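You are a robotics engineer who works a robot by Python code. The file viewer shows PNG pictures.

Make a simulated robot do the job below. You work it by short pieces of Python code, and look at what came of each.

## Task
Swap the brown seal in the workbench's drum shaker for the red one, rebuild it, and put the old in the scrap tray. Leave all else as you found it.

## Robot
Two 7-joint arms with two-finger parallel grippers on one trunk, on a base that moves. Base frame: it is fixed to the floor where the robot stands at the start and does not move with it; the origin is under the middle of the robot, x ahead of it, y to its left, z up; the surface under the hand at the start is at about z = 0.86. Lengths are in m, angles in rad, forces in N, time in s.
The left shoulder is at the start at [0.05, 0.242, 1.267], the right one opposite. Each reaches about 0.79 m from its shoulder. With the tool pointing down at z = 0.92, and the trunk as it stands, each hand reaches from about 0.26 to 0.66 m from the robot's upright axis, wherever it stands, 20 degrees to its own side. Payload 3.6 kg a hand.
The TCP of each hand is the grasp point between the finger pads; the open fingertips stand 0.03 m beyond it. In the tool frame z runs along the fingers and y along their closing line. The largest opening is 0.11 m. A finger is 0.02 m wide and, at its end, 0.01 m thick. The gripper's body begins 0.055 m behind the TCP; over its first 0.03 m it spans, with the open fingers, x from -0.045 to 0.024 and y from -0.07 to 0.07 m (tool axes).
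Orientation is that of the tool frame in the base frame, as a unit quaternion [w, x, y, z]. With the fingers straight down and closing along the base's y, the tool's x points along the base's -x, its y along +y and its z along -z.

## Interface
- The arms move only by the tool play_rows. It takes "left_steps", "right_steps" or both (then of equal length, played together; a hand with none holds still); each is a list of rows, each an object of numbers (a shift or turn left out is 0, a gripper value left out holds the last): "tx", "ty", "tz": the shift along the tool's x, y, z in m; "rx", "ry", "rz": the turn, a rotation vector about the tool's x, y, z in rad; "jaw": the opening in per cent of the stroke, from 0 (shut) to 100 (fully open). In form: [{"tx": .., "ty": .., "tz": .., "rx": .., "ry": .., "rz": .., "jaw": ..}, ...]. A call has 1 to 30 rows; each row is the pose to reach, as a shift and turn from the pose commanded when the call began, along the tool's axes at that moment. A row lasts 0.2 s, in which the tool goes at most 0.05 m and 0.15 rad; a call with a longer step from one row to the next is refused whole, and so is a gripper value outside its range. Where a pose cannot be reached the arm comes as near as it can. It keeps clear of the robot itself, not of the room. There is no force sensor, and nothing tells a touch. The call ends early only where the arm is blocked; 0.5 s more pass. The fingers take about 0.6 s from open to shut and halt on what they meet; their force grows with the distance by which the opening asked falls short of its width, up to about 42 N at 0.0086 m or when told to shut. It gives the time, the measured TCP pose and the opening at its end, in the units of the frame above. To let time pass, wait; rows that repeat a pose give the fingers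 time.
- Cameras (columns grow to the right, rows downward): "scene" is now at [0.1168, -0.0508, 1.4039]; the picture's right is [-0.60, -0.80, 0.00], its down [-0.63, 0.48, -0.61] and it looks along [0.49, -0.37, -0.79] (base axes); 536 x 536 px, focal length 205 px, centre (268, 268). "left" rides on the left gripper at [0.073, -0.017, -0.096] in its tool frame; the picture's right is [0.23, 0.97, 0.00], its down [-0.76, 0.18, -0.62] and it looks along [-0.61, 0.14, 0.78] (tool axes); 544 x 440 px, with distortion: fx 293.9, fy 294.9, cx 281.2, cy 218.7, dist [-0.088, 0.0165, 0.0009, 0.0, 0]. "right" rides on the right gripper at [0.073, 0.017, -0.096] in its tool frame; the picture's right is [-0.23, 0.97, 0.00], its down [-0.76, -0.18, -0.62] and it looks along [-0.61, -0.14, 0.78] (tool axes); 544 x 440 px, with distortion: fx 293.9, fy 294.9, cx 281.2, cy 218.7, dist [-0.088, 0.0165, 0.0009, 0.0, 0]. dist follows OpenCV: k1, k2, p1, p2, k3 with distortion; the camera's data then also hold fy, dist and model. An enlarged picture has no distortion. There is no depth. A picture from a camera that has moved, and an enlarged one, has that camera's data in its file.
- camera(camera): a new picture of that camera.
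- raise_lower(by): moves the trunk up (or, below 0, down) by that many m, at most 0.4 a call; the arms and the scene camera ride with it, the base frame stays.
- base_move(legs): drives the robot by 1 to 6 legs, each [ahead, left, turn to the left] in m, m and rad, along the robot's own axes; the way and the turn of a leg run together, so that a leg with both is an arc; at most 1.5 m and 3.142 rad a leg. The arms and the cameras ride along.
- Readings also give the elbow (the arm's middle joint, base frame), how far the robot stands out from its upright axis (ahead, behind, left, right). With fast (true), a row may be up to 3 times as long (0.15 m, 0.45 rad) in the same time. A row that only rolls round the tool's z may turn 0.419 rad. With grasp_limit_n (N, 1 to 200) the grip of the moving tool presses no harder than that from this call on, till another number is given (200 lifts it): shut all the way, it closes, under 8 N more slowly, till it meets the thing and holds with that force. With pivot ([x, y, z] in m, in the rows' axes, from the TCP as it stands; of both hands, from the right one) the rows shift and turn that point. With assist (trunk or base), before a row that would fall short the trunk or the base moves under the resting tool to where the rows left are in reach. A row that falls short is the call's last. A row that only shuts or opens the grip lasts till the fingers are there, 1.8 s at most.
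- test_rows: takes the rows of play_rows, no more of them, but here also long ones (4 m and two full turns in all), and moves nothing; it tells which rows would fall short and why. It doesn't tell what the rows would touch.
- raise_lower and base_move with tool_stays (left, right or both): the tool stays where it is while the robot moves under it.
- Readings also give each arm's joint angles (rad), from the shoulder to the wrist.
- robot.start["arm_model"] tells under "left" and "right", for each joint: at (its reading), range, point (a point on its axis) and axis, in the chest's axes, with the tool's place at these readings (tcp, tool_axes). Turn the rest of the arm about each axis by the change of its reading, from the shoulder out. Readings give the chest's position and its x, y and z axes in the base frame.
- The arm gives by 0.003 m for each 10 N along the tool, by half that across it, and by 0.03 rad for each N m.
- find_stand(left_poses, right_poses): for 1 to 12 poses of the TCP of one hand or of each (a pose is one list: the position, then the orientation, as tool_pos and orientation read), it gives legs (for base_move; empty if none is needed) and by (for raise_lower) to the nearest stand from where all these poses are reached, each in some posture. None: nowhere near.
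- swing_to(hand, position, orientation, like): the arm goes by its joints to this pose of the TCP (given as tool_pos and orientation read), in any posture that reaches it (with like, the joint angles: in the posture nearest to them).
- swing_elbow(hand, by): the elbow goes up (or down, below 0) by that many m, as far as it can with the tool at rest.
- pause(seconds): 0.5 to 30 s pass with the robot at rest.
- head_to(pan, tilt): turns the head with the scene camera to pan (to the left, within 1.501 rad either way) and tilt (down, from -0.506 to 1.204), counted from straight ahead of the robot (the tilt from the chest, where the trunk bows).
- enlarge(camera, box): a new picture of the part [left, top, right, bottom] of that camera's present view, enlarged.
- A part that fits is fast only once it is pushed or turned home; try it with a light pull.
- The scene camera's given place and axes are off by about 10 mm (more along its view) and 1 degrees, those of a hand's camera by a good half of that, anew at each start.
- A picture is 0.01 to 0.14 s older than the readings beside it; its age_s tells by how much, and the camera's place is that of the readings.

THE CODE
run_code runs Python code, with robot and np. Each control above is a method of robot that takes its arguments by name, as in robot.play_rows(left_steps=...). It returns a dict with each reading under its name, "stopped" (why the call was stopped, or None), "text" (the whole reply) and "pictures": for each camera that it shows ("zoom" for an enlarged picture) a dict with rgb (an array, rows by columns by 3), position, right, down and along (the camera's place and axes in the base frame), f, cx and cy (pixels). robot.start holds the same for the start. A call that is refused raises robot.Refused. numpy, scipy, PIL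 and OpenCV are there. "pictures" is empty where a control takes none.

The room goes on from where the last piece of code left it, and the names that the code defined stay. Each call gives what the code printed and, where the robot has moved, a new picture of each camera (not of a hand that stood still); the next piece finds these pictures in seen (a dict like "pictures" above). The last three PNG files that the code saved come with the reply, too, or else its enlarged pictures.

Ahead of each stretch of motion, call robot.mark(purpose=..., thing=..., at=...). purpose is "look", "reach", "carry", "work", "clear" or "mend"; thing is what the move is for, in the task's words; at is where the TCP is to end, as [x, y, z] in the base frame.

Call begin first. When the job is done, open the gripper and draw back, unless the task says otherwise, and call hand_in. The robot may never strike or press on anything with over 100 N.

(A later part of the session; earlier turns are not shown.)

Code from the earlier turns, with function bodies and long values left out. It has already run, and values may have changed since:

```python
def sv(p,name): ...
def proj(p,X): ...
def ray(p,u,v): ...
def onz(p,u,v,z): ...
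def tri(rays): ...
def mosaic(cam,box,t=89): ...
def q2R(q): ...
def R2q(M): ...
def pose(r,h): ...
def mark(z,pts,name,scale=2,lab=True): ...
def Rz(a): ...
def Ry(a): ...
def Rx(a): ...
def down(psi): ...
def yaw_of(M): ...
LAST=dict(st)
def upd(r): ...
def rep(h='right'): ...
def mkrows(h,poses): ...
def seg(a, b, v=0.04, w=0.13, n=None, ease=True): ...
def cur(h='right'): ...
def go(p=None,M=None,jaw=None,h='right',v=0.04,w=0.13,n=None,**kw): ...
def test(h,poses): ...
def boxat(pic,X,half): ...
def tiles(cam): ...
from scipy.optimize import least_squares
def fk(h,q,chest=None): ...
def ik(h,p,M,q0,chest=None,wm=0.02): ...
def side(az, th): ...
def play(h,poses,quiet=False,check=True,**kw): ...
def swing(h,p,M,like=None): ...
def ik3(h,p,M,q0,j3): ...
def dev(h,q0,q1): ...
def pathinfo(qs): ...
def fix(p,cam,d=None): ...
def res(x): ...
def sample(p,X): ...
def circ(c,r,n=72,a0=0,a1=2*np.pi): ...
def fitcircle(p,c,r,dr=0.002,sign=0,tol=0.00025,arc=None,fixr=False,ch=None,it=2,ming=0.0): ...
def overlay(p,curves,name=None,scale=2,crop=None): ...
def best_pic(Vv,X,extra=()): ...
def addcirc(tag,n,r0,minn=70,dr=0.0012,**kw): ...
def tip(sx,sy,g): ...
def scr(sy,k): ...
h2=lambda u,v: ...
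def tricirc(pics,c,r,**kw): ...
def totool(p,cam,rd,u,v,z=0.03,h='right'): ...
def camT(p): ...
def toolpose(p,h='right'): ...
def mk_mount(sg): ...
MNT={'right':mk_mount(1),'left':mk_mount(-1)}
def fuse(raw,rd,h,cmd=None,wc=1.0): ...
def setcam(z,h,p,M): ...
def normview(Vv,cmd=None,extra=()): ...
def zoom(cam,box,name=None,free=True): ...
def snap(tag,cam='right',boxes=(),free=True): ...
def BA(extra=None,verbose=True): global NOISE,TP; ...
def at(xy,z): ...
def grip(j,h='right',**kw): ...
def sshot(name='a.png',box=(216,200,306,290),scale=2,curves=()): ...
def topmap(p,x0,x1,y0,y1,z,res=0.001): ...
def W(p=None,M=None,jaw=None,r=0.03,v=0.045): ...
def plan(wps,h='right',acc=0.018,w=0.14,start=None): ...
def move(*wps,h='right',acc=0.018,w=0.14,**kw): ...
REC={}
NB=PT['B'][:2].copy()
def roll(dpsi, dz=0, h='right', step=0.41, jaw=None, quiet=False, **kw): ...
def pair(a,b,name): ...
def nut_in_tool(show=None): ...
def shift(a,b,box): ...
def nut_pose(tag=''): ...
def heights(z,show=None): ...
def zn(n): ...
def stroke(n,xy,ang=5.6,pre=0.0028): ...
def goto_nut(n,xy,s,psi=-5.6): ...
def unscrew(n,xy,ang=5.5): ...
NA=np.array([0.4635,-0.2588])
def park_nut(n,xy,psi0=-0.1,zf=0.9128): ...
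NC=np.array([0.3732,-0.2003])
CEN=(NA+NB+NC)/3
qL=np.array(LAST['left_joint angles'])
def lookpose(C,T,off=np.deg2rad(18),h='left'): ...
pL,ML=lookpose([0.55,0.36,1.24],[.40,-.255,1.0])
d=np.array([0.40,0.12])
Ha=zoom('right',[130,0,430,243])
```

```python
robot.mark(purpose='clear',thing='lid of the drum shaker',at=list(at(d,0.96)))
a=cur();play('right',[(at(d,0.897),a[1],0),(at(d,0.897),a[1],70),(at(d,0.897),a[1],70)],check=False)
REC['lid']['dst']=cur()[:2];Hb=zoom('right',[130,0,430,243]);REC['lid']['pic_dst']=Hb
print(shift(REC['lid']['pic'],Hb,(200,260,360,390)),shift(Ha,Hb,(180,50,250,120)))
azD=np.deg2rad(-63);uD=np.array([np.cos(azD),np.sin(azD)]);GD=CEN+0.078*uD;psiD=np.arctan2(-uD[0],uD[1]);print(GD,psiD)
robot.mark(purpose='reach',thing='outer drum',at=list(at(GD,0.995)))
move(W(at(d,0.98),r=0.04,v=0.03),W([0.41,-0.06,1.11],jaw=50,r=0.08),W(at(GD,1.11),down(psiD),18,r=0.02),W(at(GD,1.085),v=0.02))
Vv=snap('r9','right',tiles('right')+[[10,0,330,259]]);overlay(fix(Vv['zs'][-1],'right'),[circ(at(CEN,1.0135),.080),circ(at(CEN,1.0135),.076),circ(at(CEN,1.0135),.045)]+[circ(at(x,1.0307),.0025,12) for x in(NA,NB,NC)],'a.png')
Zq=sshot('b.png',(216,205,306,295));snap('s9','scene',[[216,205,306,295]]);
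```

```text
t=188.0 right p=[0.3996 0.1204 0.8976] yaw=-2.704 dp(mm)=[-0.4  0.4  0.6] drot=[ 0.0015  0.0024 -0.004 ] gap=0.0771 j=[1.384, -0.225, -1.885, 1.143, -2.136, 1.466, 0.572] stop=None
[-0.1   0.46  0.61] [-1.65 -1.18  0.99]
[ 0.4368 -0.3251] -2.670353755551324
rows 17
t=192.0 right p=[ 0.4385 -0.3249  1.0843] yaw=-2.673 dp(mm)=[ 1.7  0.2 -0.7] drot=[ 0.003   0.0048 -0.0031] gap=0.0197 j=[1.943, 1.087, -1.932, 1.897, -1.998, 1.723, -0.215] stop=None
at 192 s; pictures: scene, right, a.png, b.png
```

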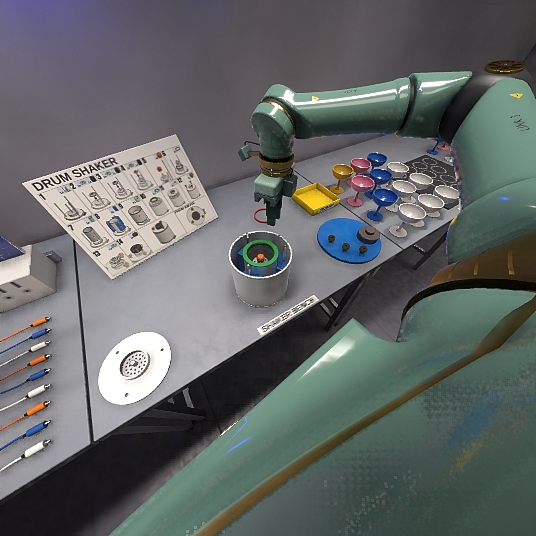

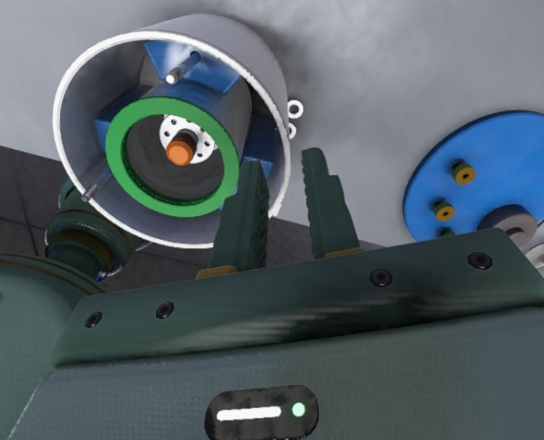

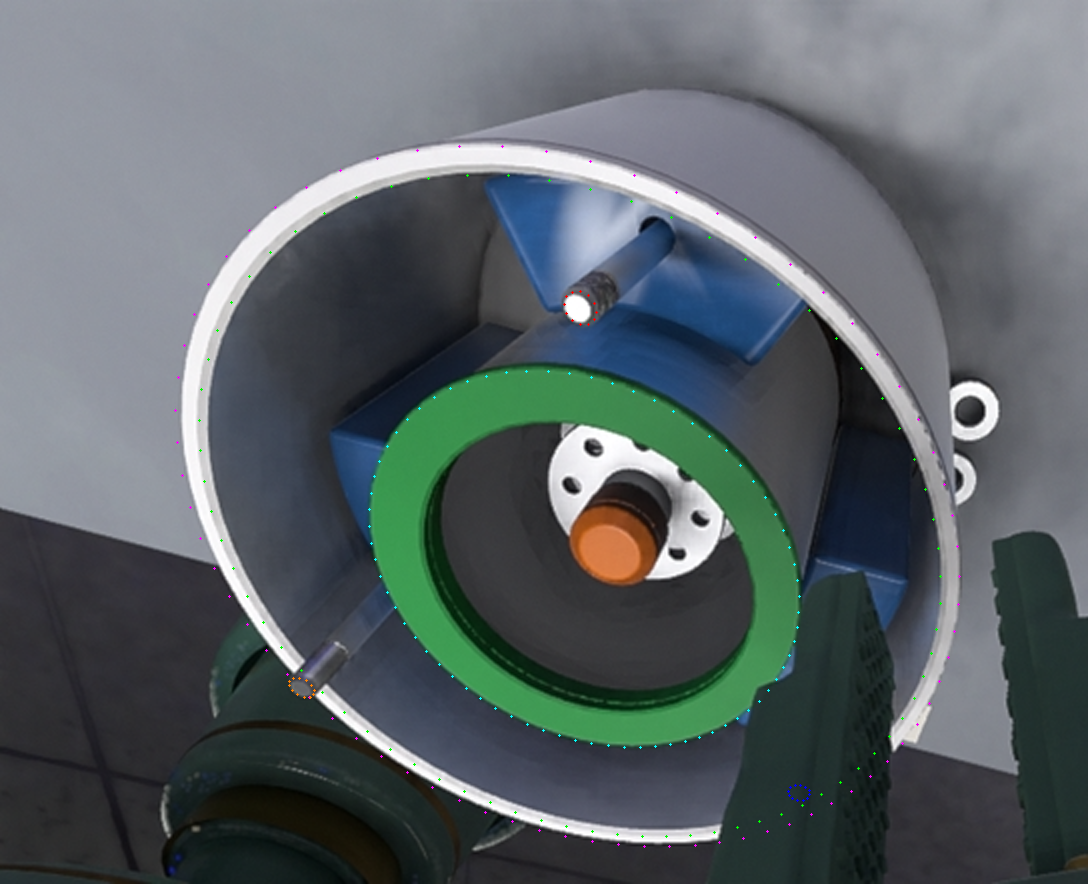

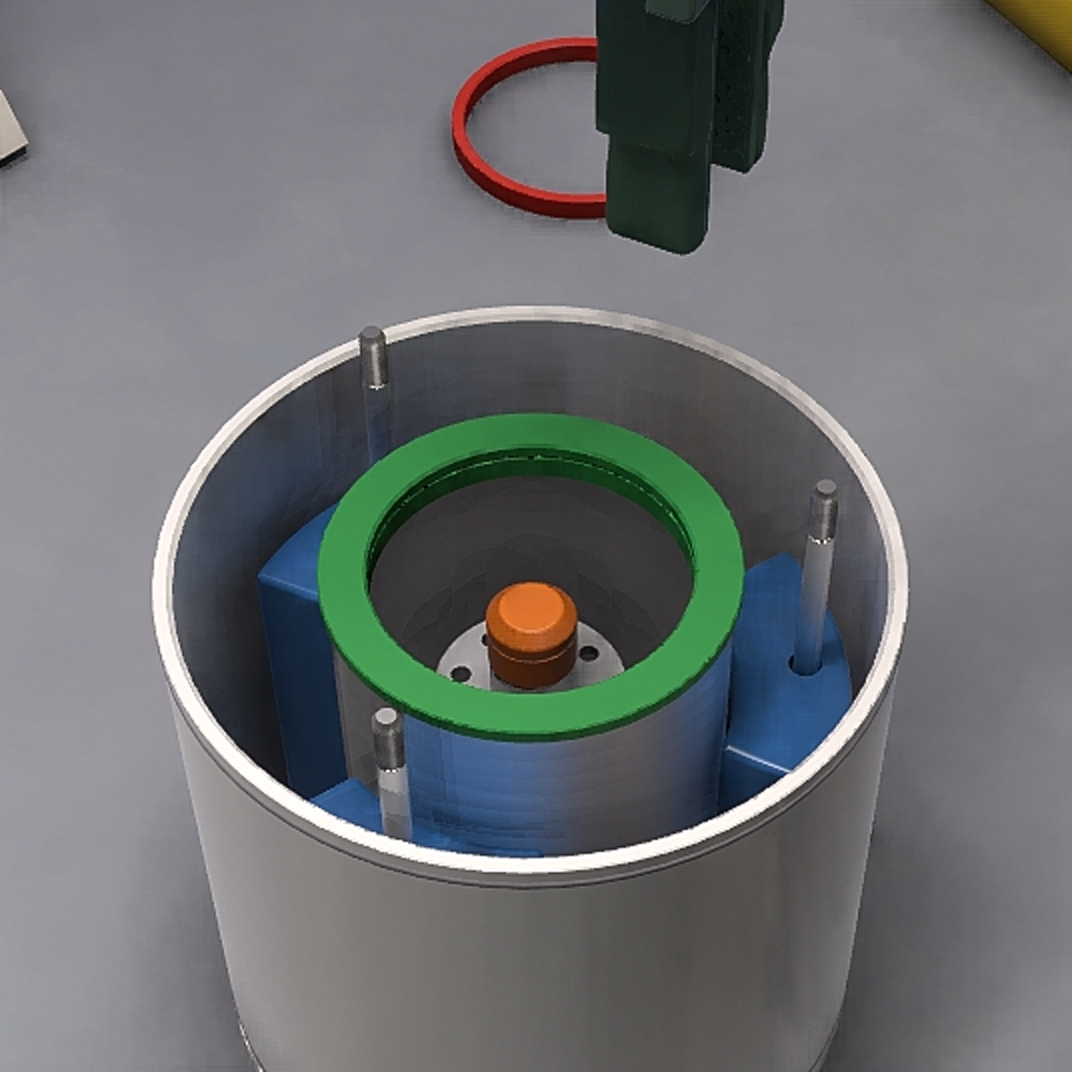

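```python
zf=fix(Vv['zs'][-1],'right');zs=fix(Zq,'scene')
print('green out');tricirc([zf,zs],at(CEN,1.0135),.045,dr=0.002,ch=[-.5,1,-.5],sign=-1)
print('green in');tricirc([zf,zs],at(CEN,1.0135),.035,dr=0.002)
print('drum out');tricirc([zf,zs],at(CEN,1.0135),.0795,dr=0.0015,sign=-1)
print('drum in');tricirc([zf,zs],at(CEN,1.0135),.0765,dr=0.0015,sign=1)
for nm,a_,b_ in(('orange',(612,548),(531,609)),('rodA',(577,307),(372,333)),('rodC',(302,687),(386,715)),('blkB corner',(908,581),(786,551))):
    X,e=tri([ray(zf,*h2(*a_)),ray(zs,*h2(*b_))]);print(nm,X,e,np.linalg.norm(X[:2]-CEN))
def polar(X): return np.round([np.linalg.norm(X[:2]-CEN)*1000,np.rad2deg(np.arctan2(*(X[:2]-CEN)[::-1]))],1)
for zb in(0.975,0.98):
  print(zb,'A hole',polar(onz(zf,*h2(657,234),zb)),[polar(onz(zf,*h2(*uv),zb)) for uv in((548,311),(753,364),(486,181),(818,559),(908,581),(331,433))],'B hole',polar(onz(zs,*h2(806,664),zb)),[polar(onz(zs,*h2(*uv),zb)) for uv in((786,551),(728,747),(259,576),(357,778))])
```

```text
green out
[ 0.4011 -0.2551  1.0117] r [45.57 45.51] n [97, 118] e [0.1 0.1]
green in
[ 0.4011 -0.2552  1.0113] r [35.01 34.99] n [107, 105] e [0.2 0.2]
drum out
[ 0.4014 -0.2555  1.0118] r [80.09 80.08] n [98, 117] e [0.1 0.1]
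drum in
[ 0.4008 -0.2551  1.0118] r [76.89 75.86] n [71, 117] e [0.1 0.1]
orange [ 0.4018 -0.2554  0.9963] [np.float64(6.880611023108708e-05), np.float64(6.880611023118988e-05)] 0.0005138990499731741
rodA [ 0.4633 -0.2582  1.0301] [np.float64(3.884032306724052e-05), np.float64(3.8840323067278036e-05)] 0.06200951700792145
rodC [ 0.3732 -0.2001  1.0304] [np.float64(0.0002414813545606341), np.float64(0.00024148135456063044)] 0.062261071119253726
blkB corner [ 0.3966 -0.3263  0.9724] [np.float64(0.00032018385621012155), np.float64(0.0003201838562100204)] 0.07083289768329969
0.975 A hole [63.4 -2.3] [array([47.3, 25. ]), array([ 48.8, -30.6]), array([72.2, 25.7]), array([ 46.6, -93.3]), array([ 70.8, -92.9]), array([70.9, 87.2])] B hole [  61.3 -125.2] [array([ 69. , -95.4]), array([  47.8, -153.9]), array([70.2, 28.7]), array([48.6, 90.6])]
0.98 A hole [64.6 -3.3] [array([48.1, 22.4]), array([ 50.5, -30.2]), array([72.4, 24. ]), array([ 46.6, -90.1]), array([ 70.2, -90.8]), array([68.3, 85. ])] B hole [  60.7 -129.1] [array([ 66.2, -98.4]), array([  49.3, -158.1]), array([67.7, 31.8]), array([50.5, 94.3])]
at 192 s; pictures: none, as the robot has not moved
```

```python
GD=CEN+0.0775*uD
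go(at(GD,0.992),jaw=14,v=0.03);grip(0,grasp_limit_n=200)
REC['drum']=dict(src=cur()[:2]);Hd0=zoom('right',[0,0,330,267]);Ld0=zoom('left',[185,30,345,190]);Sd0=zoom('scene',[210,200,320,310])
robot.mark(purpose='carry',thing='outer drum',at=[0.43,-0.12,0.985])
go(at(GD,1.007),v=0.005)
Hd1=zoom('right',[0,0,330,267]);Ld1=zoom('left',[185,30,345,190]);Sd1=zoom('scene',[210,200,320,310])
pair(Hd0,Hd1,'a.png');pair(Ld0,Ld1,'b.png');pair(Sd0,Sd1,'c.png')
```

```text
t=193.6 right p=[ 0.437  -0.3237  0.9915] yaw=-2.675 dp(mm)=[ 0.4  1.  -0.5] drot=[-0.0005  0.0019 -0.005 ] gap=0.0161 j=[1.716, 1.058, -1.948, 1.857, -2.066, 1.489, -0.098] stop=None
t=194.2 right p=[ 0.4367 -0.3254  0.9916] yaw=-2.673 dp(mm)=[ 0.1 -0.7 -0.4] drot=[ 0.0019  0.0005 -0.0031] gap=0.0044 j=[1.716, 1.061, -1.948, 1.857, -2.065, 1.489, -0.099] stop=None
t=195.3 right p=[ 0.4367 -0.3233  1.0061] yaw=-2.672 dp(mm)=[ 0.1  1.4 -0.9] drot=[-0.0015 -0.0024 -0.0012] gap=0.0044 j=[1.751, 1.07, -1.941, 1.876, -2.063, 1.529, -0.112] stop=None
at 195 s; pictures: scene, right, a.png, b.png, c.png
```

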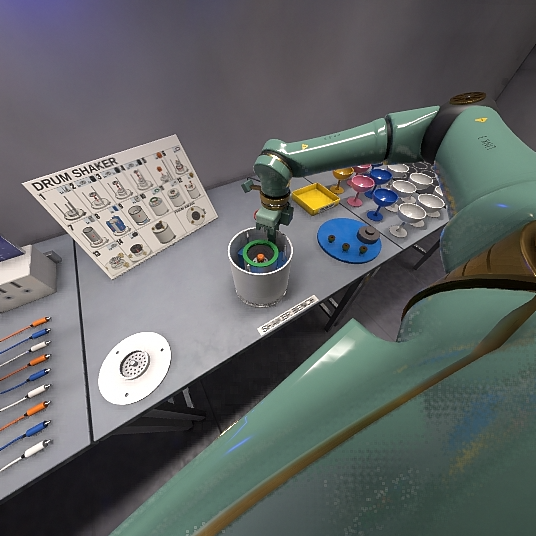

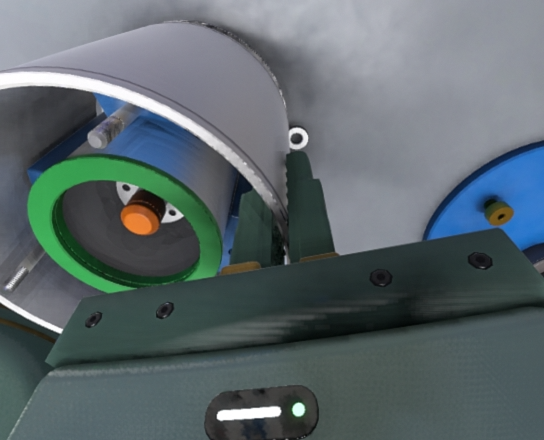

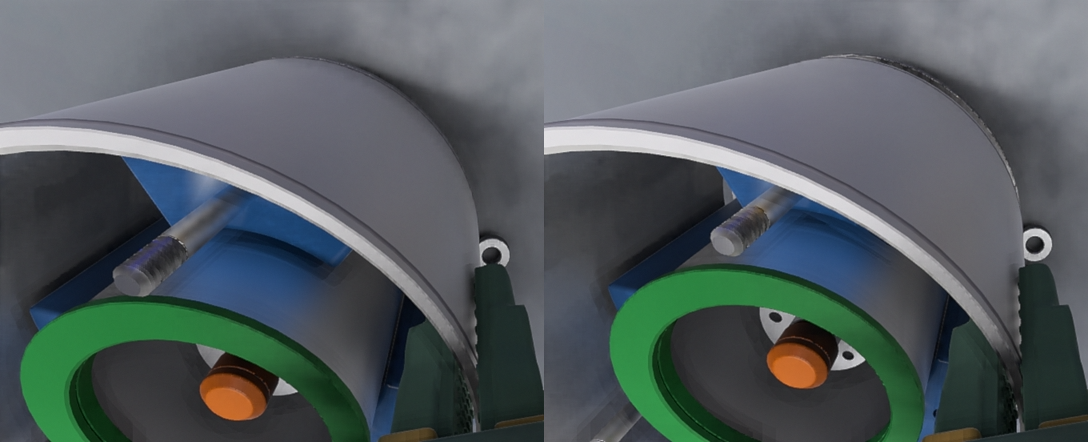

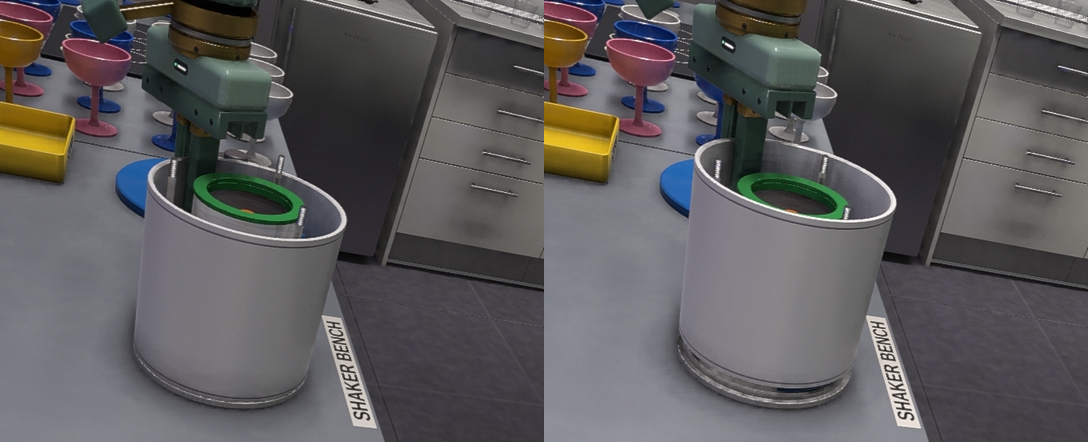

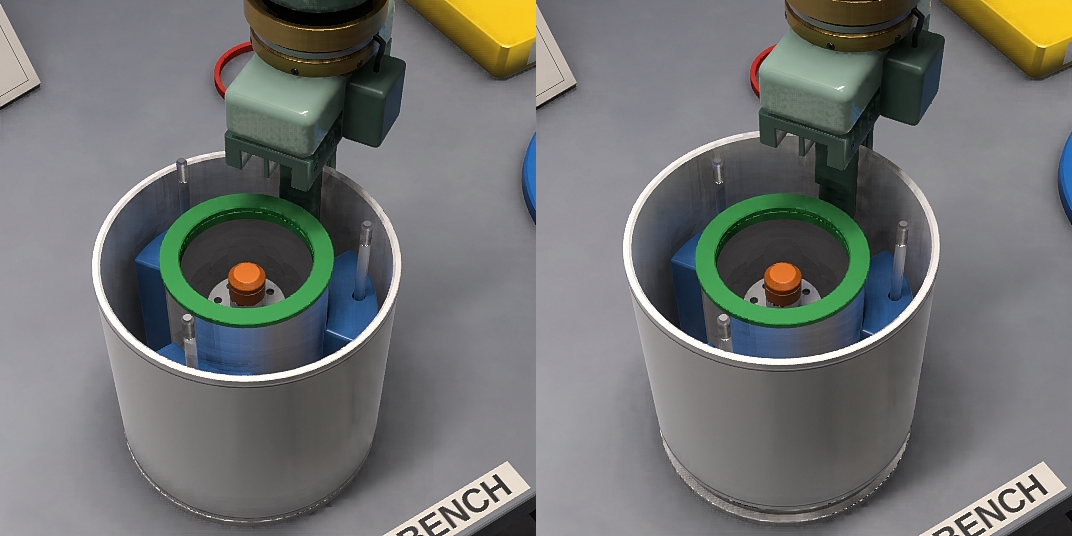

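```python
DD=np.array([0.385,-0.062])+0.0775*uD
move(W(at(GD,1.17),v=0.03,r=0),W(at(GD,1.192),v=0.03,r=0.015),W(at(DD,1.192),r=0.03,v=0.04),W(at(DD,1.01),v=0.04,r=0),W(at(DD,0.992),v=0.01),acc=0.014)
go(at(DD,0.985),v=0.004)
Hd2=zoom('right',[0,0,330,267]);pair(Hd1,Hd2,'a.png')
```

```text
rows 23
t=200.3 right p=[ 0.4201 -0.13    0.9924] yaw=-2.672 dp(mm)=[-0.1  1.1  0.4] drot=[-0.0015 -0.0024 -0.0012] gap=0.0044 j=[1.662, 0.586, -1.864, 1.906, -2.119, 1.545, 0.41] stop=None
t=201.2 right p=[ 0.4214 -0.1301  0.9857] yaw=-2.672 dp(mm)=[1.2 1.  0.7] drot=[-0.0015 -0.0024 -0.0012] gap=0.0044 j=[1.648, 0.585, -1.869, 1.901, -2.129, 1.534, 0.412] stop=None
at 201 s; pictures: scene, right, a.png
```

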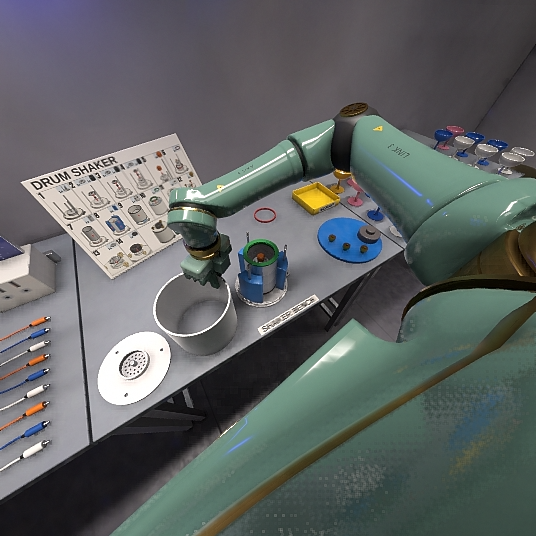

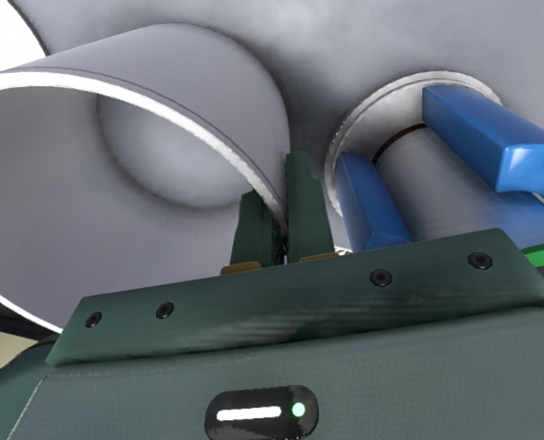

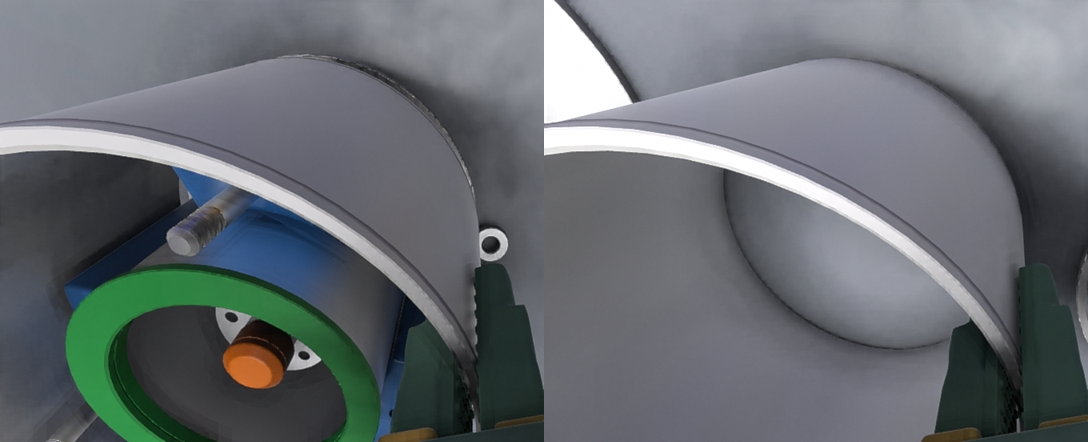

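```python
go(at(DD,0.9835),v=0.002);Hd2=zoom('right',[0,0,330,267])
robot.mark(purpose='clear',thing='outer drum',at=list(at(DD,1.07)))
grip(14);Hd3=zoom('right',[0,0,330,267]);REC['drum']['dst']=cur()[:2];REC['drum']['pic']=Hd1
print(shift(Hd2,Hd3,(30,110,200,180)),shift(Hd2,Hd3,(190,230,330,360)))
Hs=zoom('right',[320,50,544,232]);overlay(fix(Hs,'right'),[circ(at(CEN,.868),.045),circ(at(CEN,.876),.045),circ(at(CEN,.868),.075)],'a.png')
Zq=sshot('b.png',(220,225,305,310))
```

```text
t=201.8 right p=[ 0.4203 -0.1302  0.9849] yaw=-2.672 dp(mm)=[0.1 0.9 1.4] drot=[ 0.      0.     -0.0012] gap=0.0044 j=[1.644, 0.586, -1.871, 1.897, -2.128, 1.531, 0.41] stop=None
t=202.3 right p=[ 0.421  -0.1306  0.9857] yaw=-2.671 dp(mm)=[0.8 0.5 2.2] drot=[ 0.      0.     -0.0007] gap=0.0153 j=[1.642, 0.583, -1.871, 1.895, -2.129, 1.531, 0.41] stop=None
[6.75 0.84 0.99] [-0.56  0.    1.  ]
at 202 s; pictures: scene, right, a.png, b.png
```

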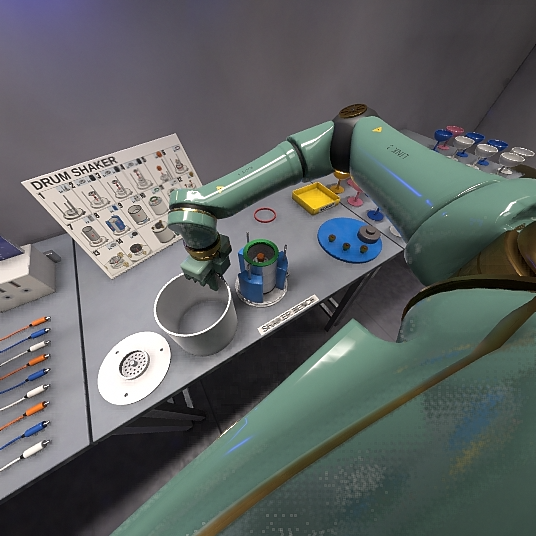

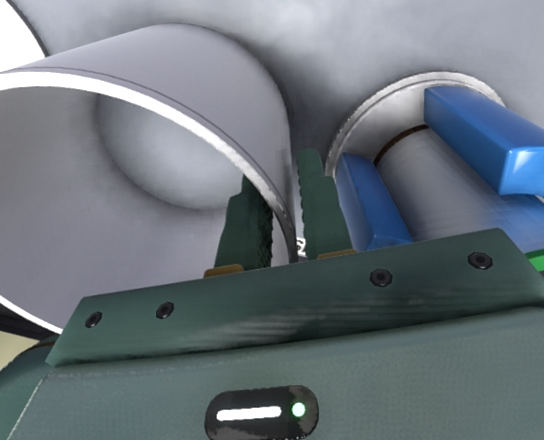

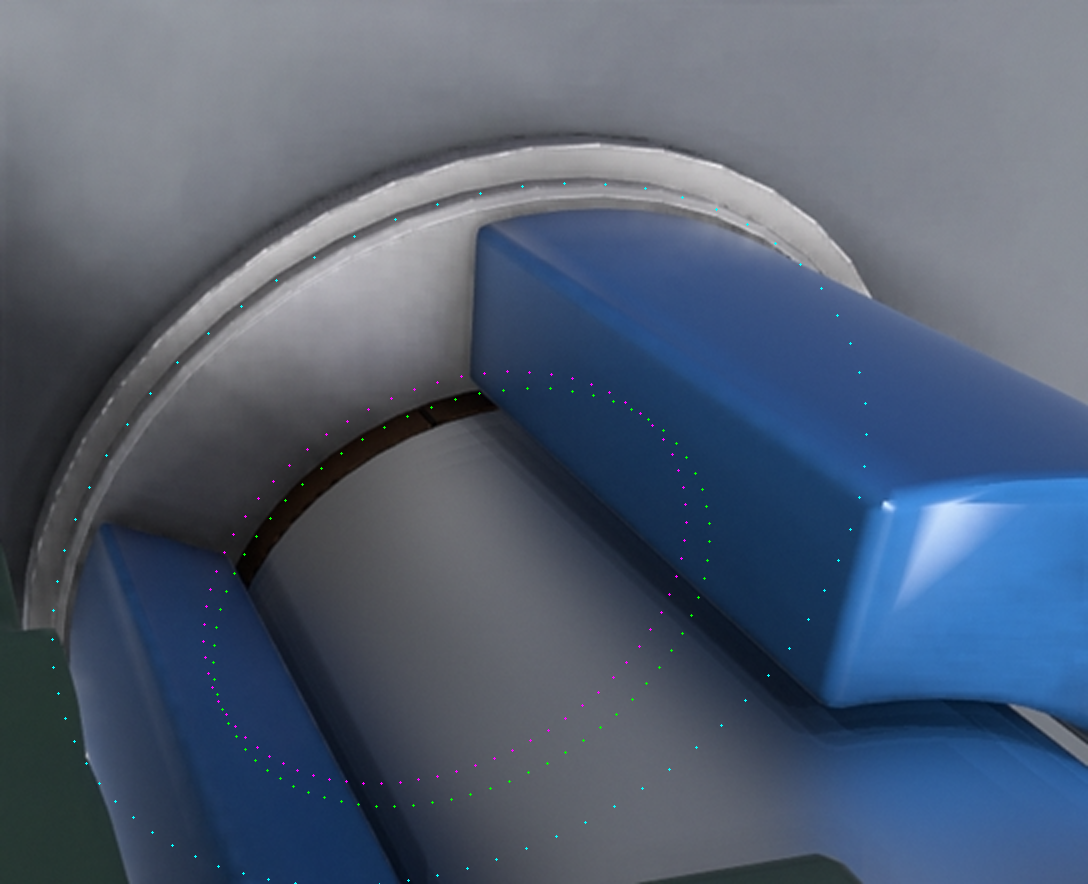

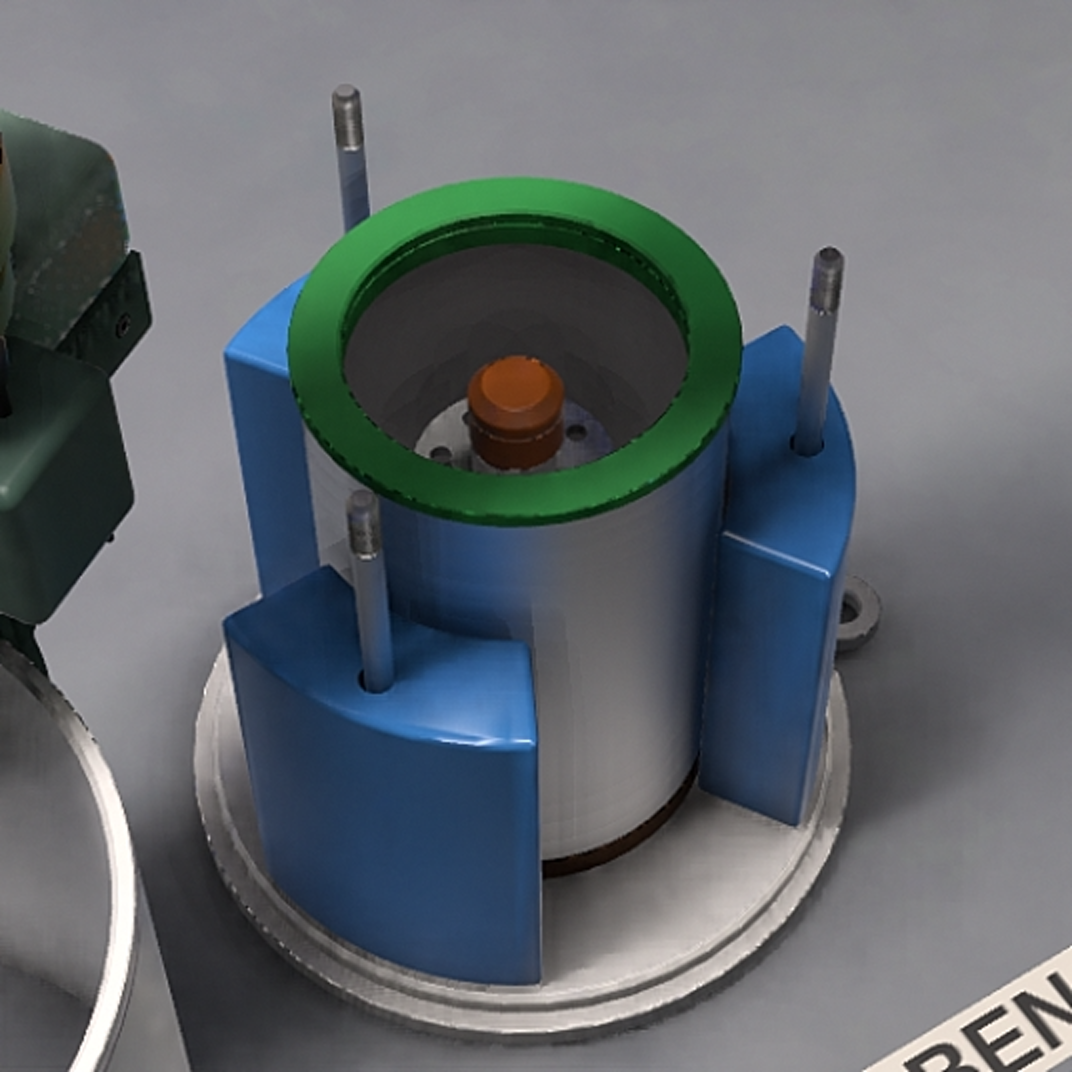

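```python
def refit_cam(z,cam,obs,rot_only=True):
    # small extra correction of one picture from known points: obs=[(X,(u,v))]
    zf=fix(z,cam)
    def f(x):
        q=fix(zf,cam,x);return np.r_[np.concatenate([proj(q,X)[0]-np.array(uv) for X,uv in obs])/0.5,x[:3]/0.003,x[3:]/0.01]
    s=least_squares(f,np.zeros(6),x_scale=0.001);print('refit',np.round(s.x*1000,1),np.round(s.fun[:-6]*0.5,1));return fix(zf,cam,s.x)
ROD={'A':np.array([0.4633,-0.2585,1.0303]),'B':np.array([0.3674,-0.3078,1.0303]),'C':np.array([0.3732,-0.2002,1.0303])}
zs=refit_cam(Zq,'scene',[(ROD['A'],h2(346,92)),(ROD['B'],h2(829,254)),(ROD['C'],h2(363,497))])
c=np.array([0.4012,-0.2553])
overlay(zs,[circ(at(c,1.0117),.0455,150),circ(at(c,1.0077),.0455,150),circ(at(c,.878),.0445,150),circ(at(c,.870),.0445,150),circ(at(c,.870),.0735,150),circ(at(c,.865),.080,150)],'a.png')
Zl3=zoom('left',[215,70,295,135]);overlay(fix(Zl3,'left'),[[ROD[k] for k in 'ABC']],'b.png')
z=zoom('scene',[250,240,290,280]);overlay(z,[],'c.png');
```

```text
refit [ 0.5 -0.1 -2.7 -0.7 -0.5  3. ] [-0.2  0.   0.2  0.1 -0.  -0.1]
at 202 s; pictures: a.png, b.png, c.png
```

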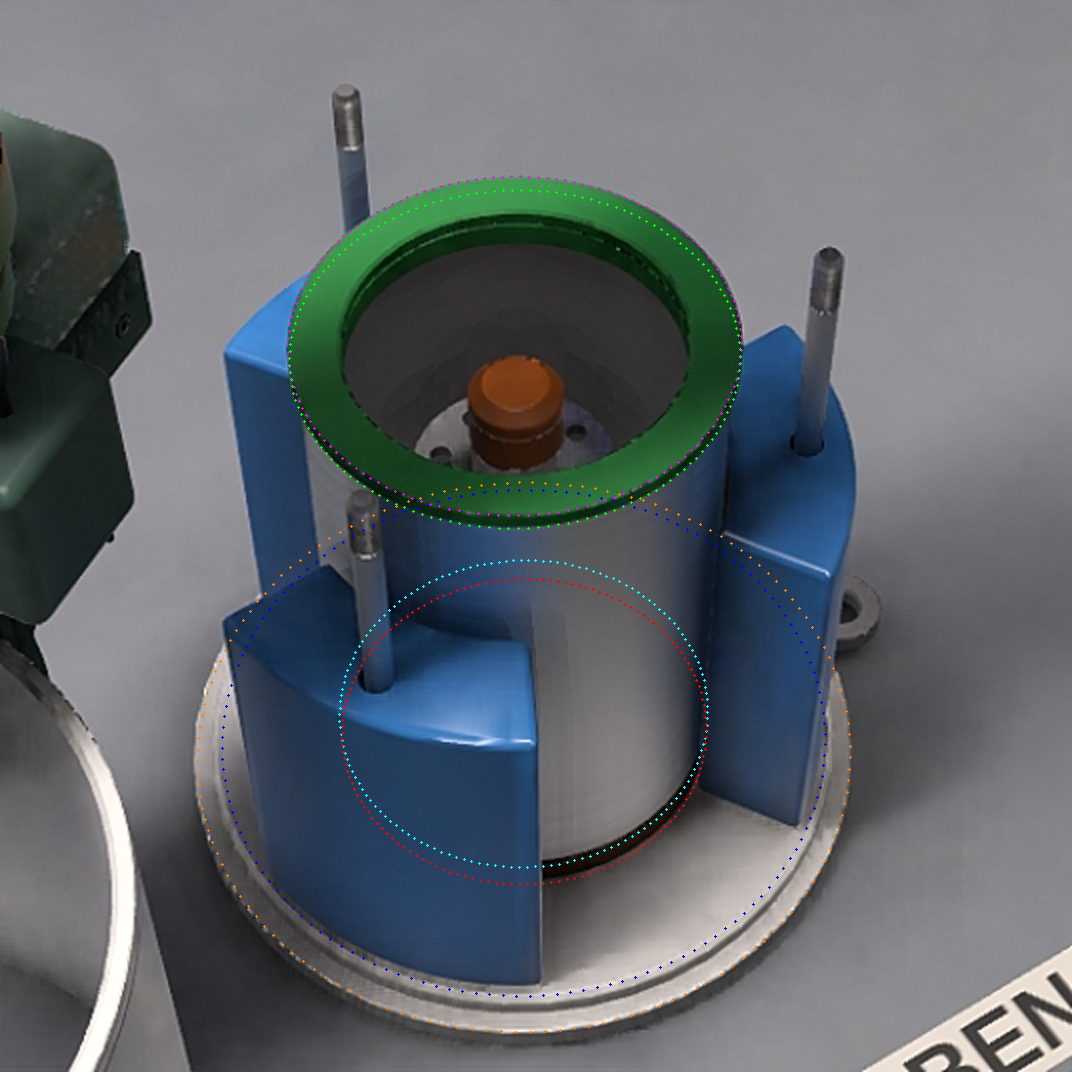

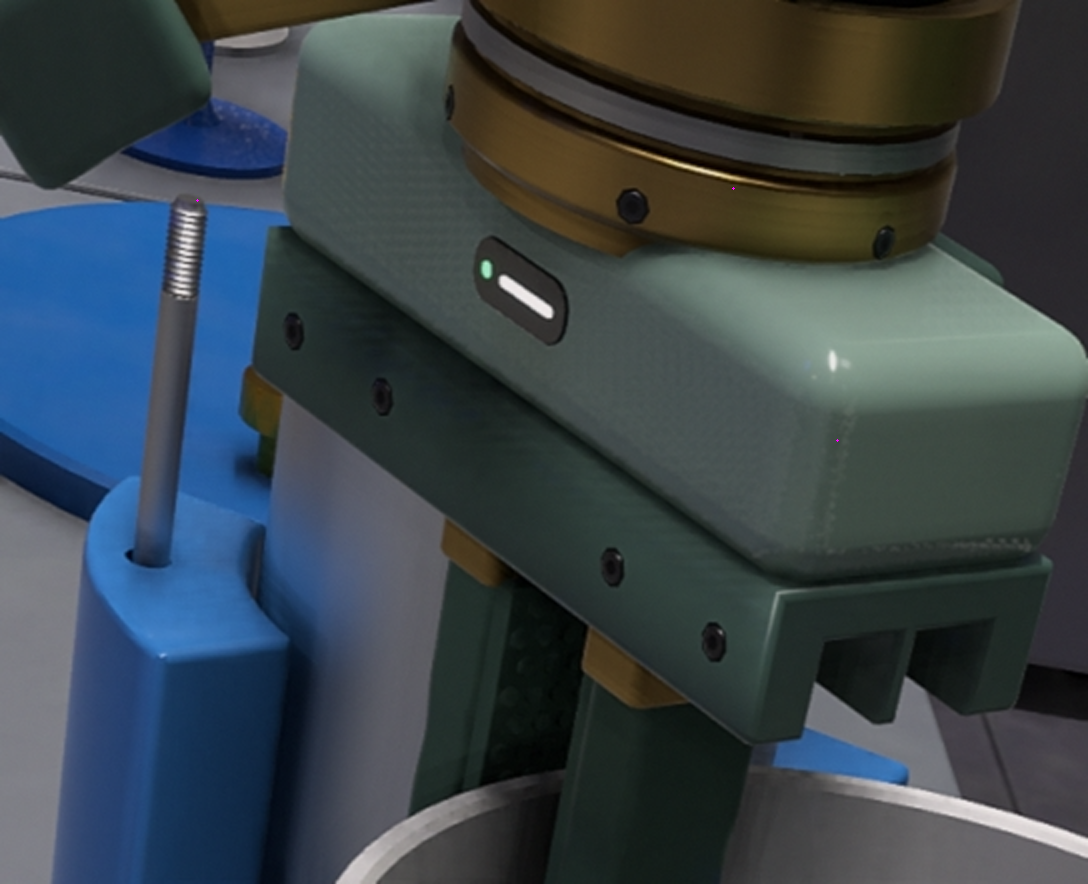

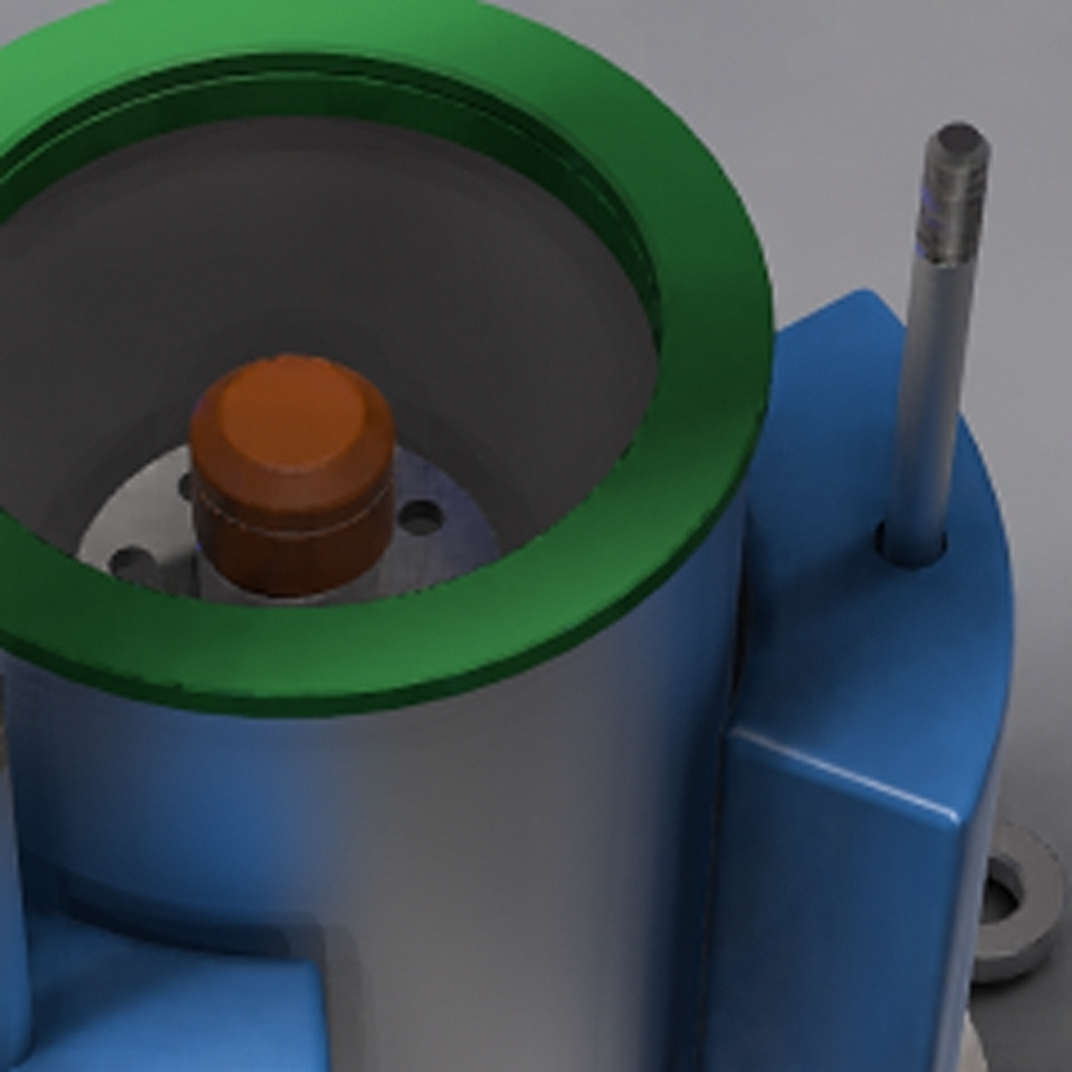

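```python
GC=np.array([0.4012,-0.2553])
robot.mark(purpose='reach',thing='green ring',at=list(at(GC,1.0365)))
move(W(at(DD,1.055),jaw=14,v=0.03,r=0),W(at(DD,1.085),jaw=20,r=0.025),W(at(GC,1.095),down(-3.195),92,r=0.02),W(at(GC,1.066),v=0.02))
Vv=snap('r10','right',tiles('right')+[[150,10,430,237]]);zf=fix(Vv['zs'][-1],'right')
print(fitcircle(zf,at(GC,1.0117),.0455,dr=0.002,ch=[-.5,1,-.5],sign=-1),fitcircle(zf,at(GC,1.0113),.035,dr=0.002))
overlay(zf,[circ(at(GC,1.0117),.0455),[ROD[k] for k in 'ABC']],'a.png')
Zl3=zoom('left',[210,65,300,138]);overlay(fix(Zl3,'left'),[[ROD[k] for k in 'ABC']],'b.png');
```

```text
rows 11
t=205.0 right p=[ 0.4015 -0.2548  1.0664] yaw=3.092 dp(mm)=[0.3 0.5 0.4] drot=[-0.0001 -0.002   0.0034] gap=0.1018 j=[1.824, 1.014, -1.82, 2.096, -2.075, 1.723, 0.592] stop=None
(array([ 0.4021, -0.2552,  1.0117]), np.float64(0.04541579214965319), 115) (array([ 0.402 , -0.2551,  1.0113]), np.float64(0.034874959823556), 90)
at 205 s; pictures: scene, right, a.png, b.png
```

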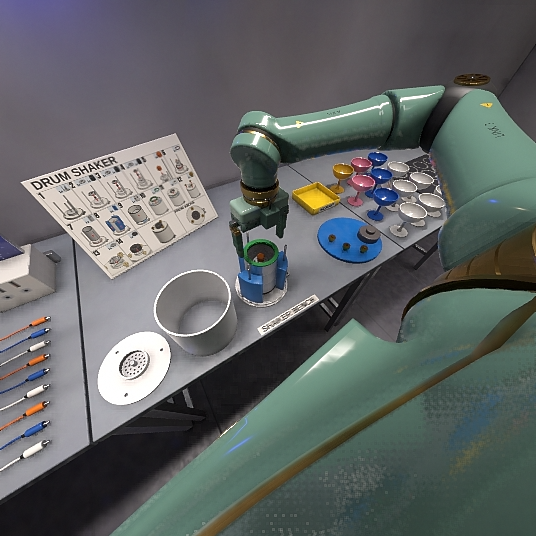

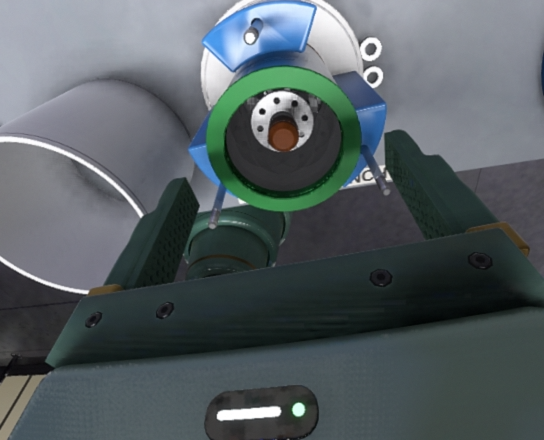

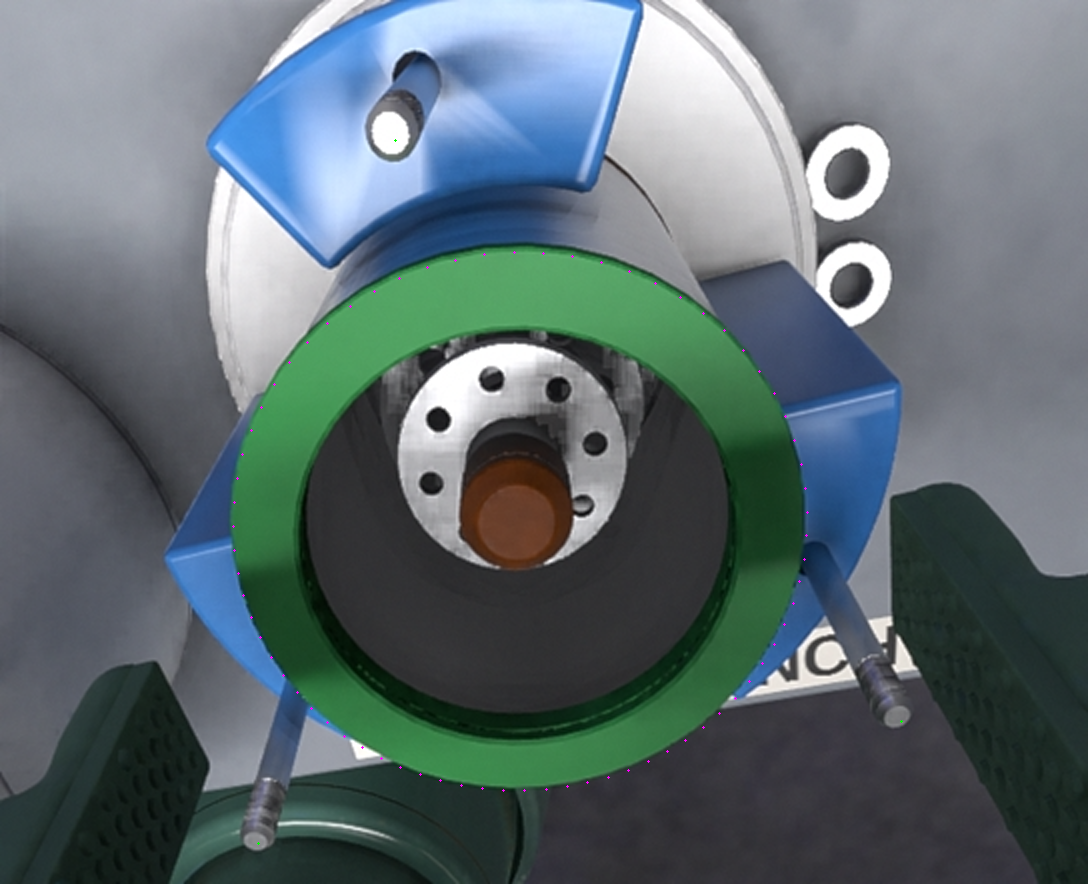

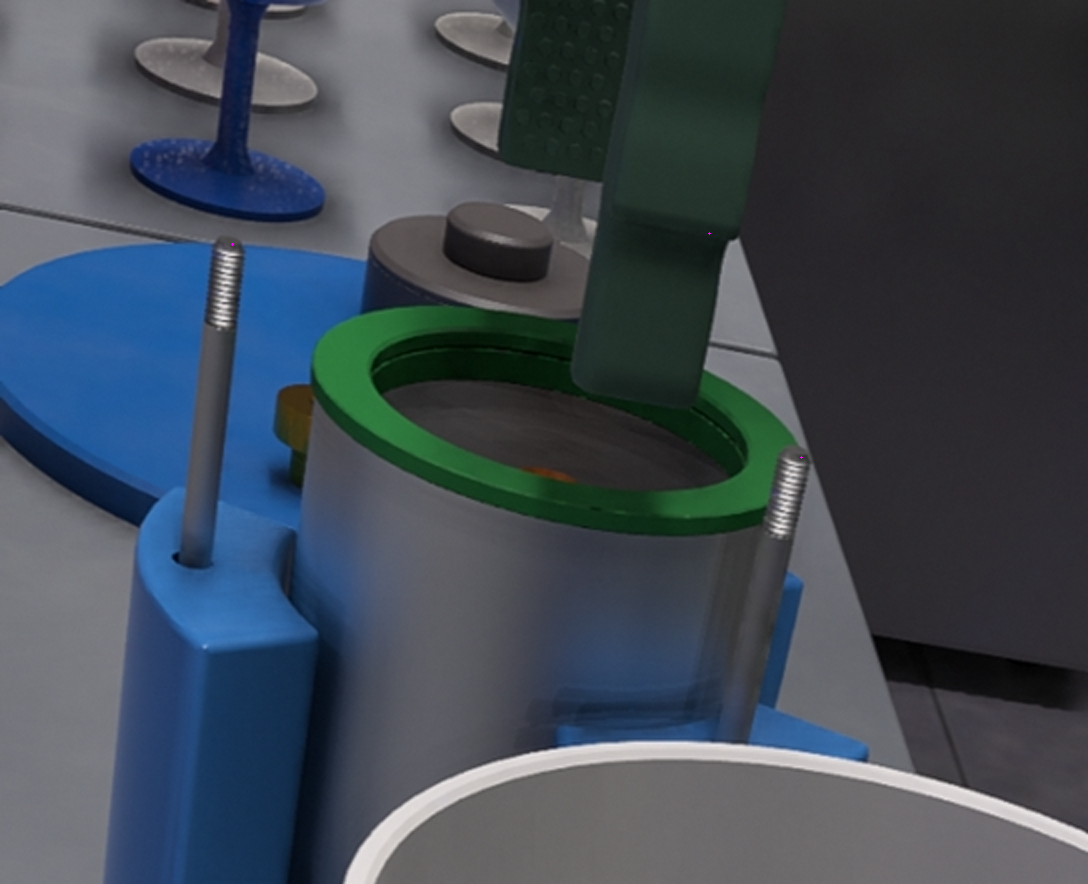

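```python
GC=np.array([0.4015,-0.2553])
go(at(GC,1.0365),jaw=89,v=0.015);grip(0,grasp_limit_n=16)
Hg0=zoom('right',[150,30,430,257]);La=zoom('left',[210,65,300,138]);REC['green']=dict(src=cur()[:2],pic=Hg0)
robot.mark(purpose='carry',thing='green ring',at=[0.41,-0.652,0.906])
go(at(GC,1.0465),v=0.004)
Hg1=zoom('right',[150,30,430,257]);Lb=zoom('left',[210,65,300,138]);pair(Hg0,Hg1,'a.png');pair(La,Lb,'b.png')
```

```text
t=205.9 right p=[ 0.4012 -0.2553  1.0363] yaw=3.092 dp(mm)=[-0.3  0.  -0.2] drot=[0.     0.     0.0034] gap=0.0988 j=[1.751, 1.007, -1.836, 2.084, -2.115, 1.658, 0.627] stop=None
t=206.7 right p=[ 0.4024 -0.2549  1.0369] yaw=3.092 dp(mm)=[0.9 0.4 0.4] drot=[0.     0.     0.0034] gap=0.0904 j=[1.751, 1.005, -1.836, 2.082, -2.114, 1.66, 0.625] stop=None
t=207.8 right p=[ 0.4027 -0.2544  1.047 ] yaw=3.092 dp(mm)=[1.2 0.9 0.5] drot=[0.     0.     0.0034] gap=0.0904 j=[1.773, 1.007, -1.827, 2.086, -2.101, 1.684, 0.613] stop=None
at 208 s; pictures: scene, right, a.png, b.png
```

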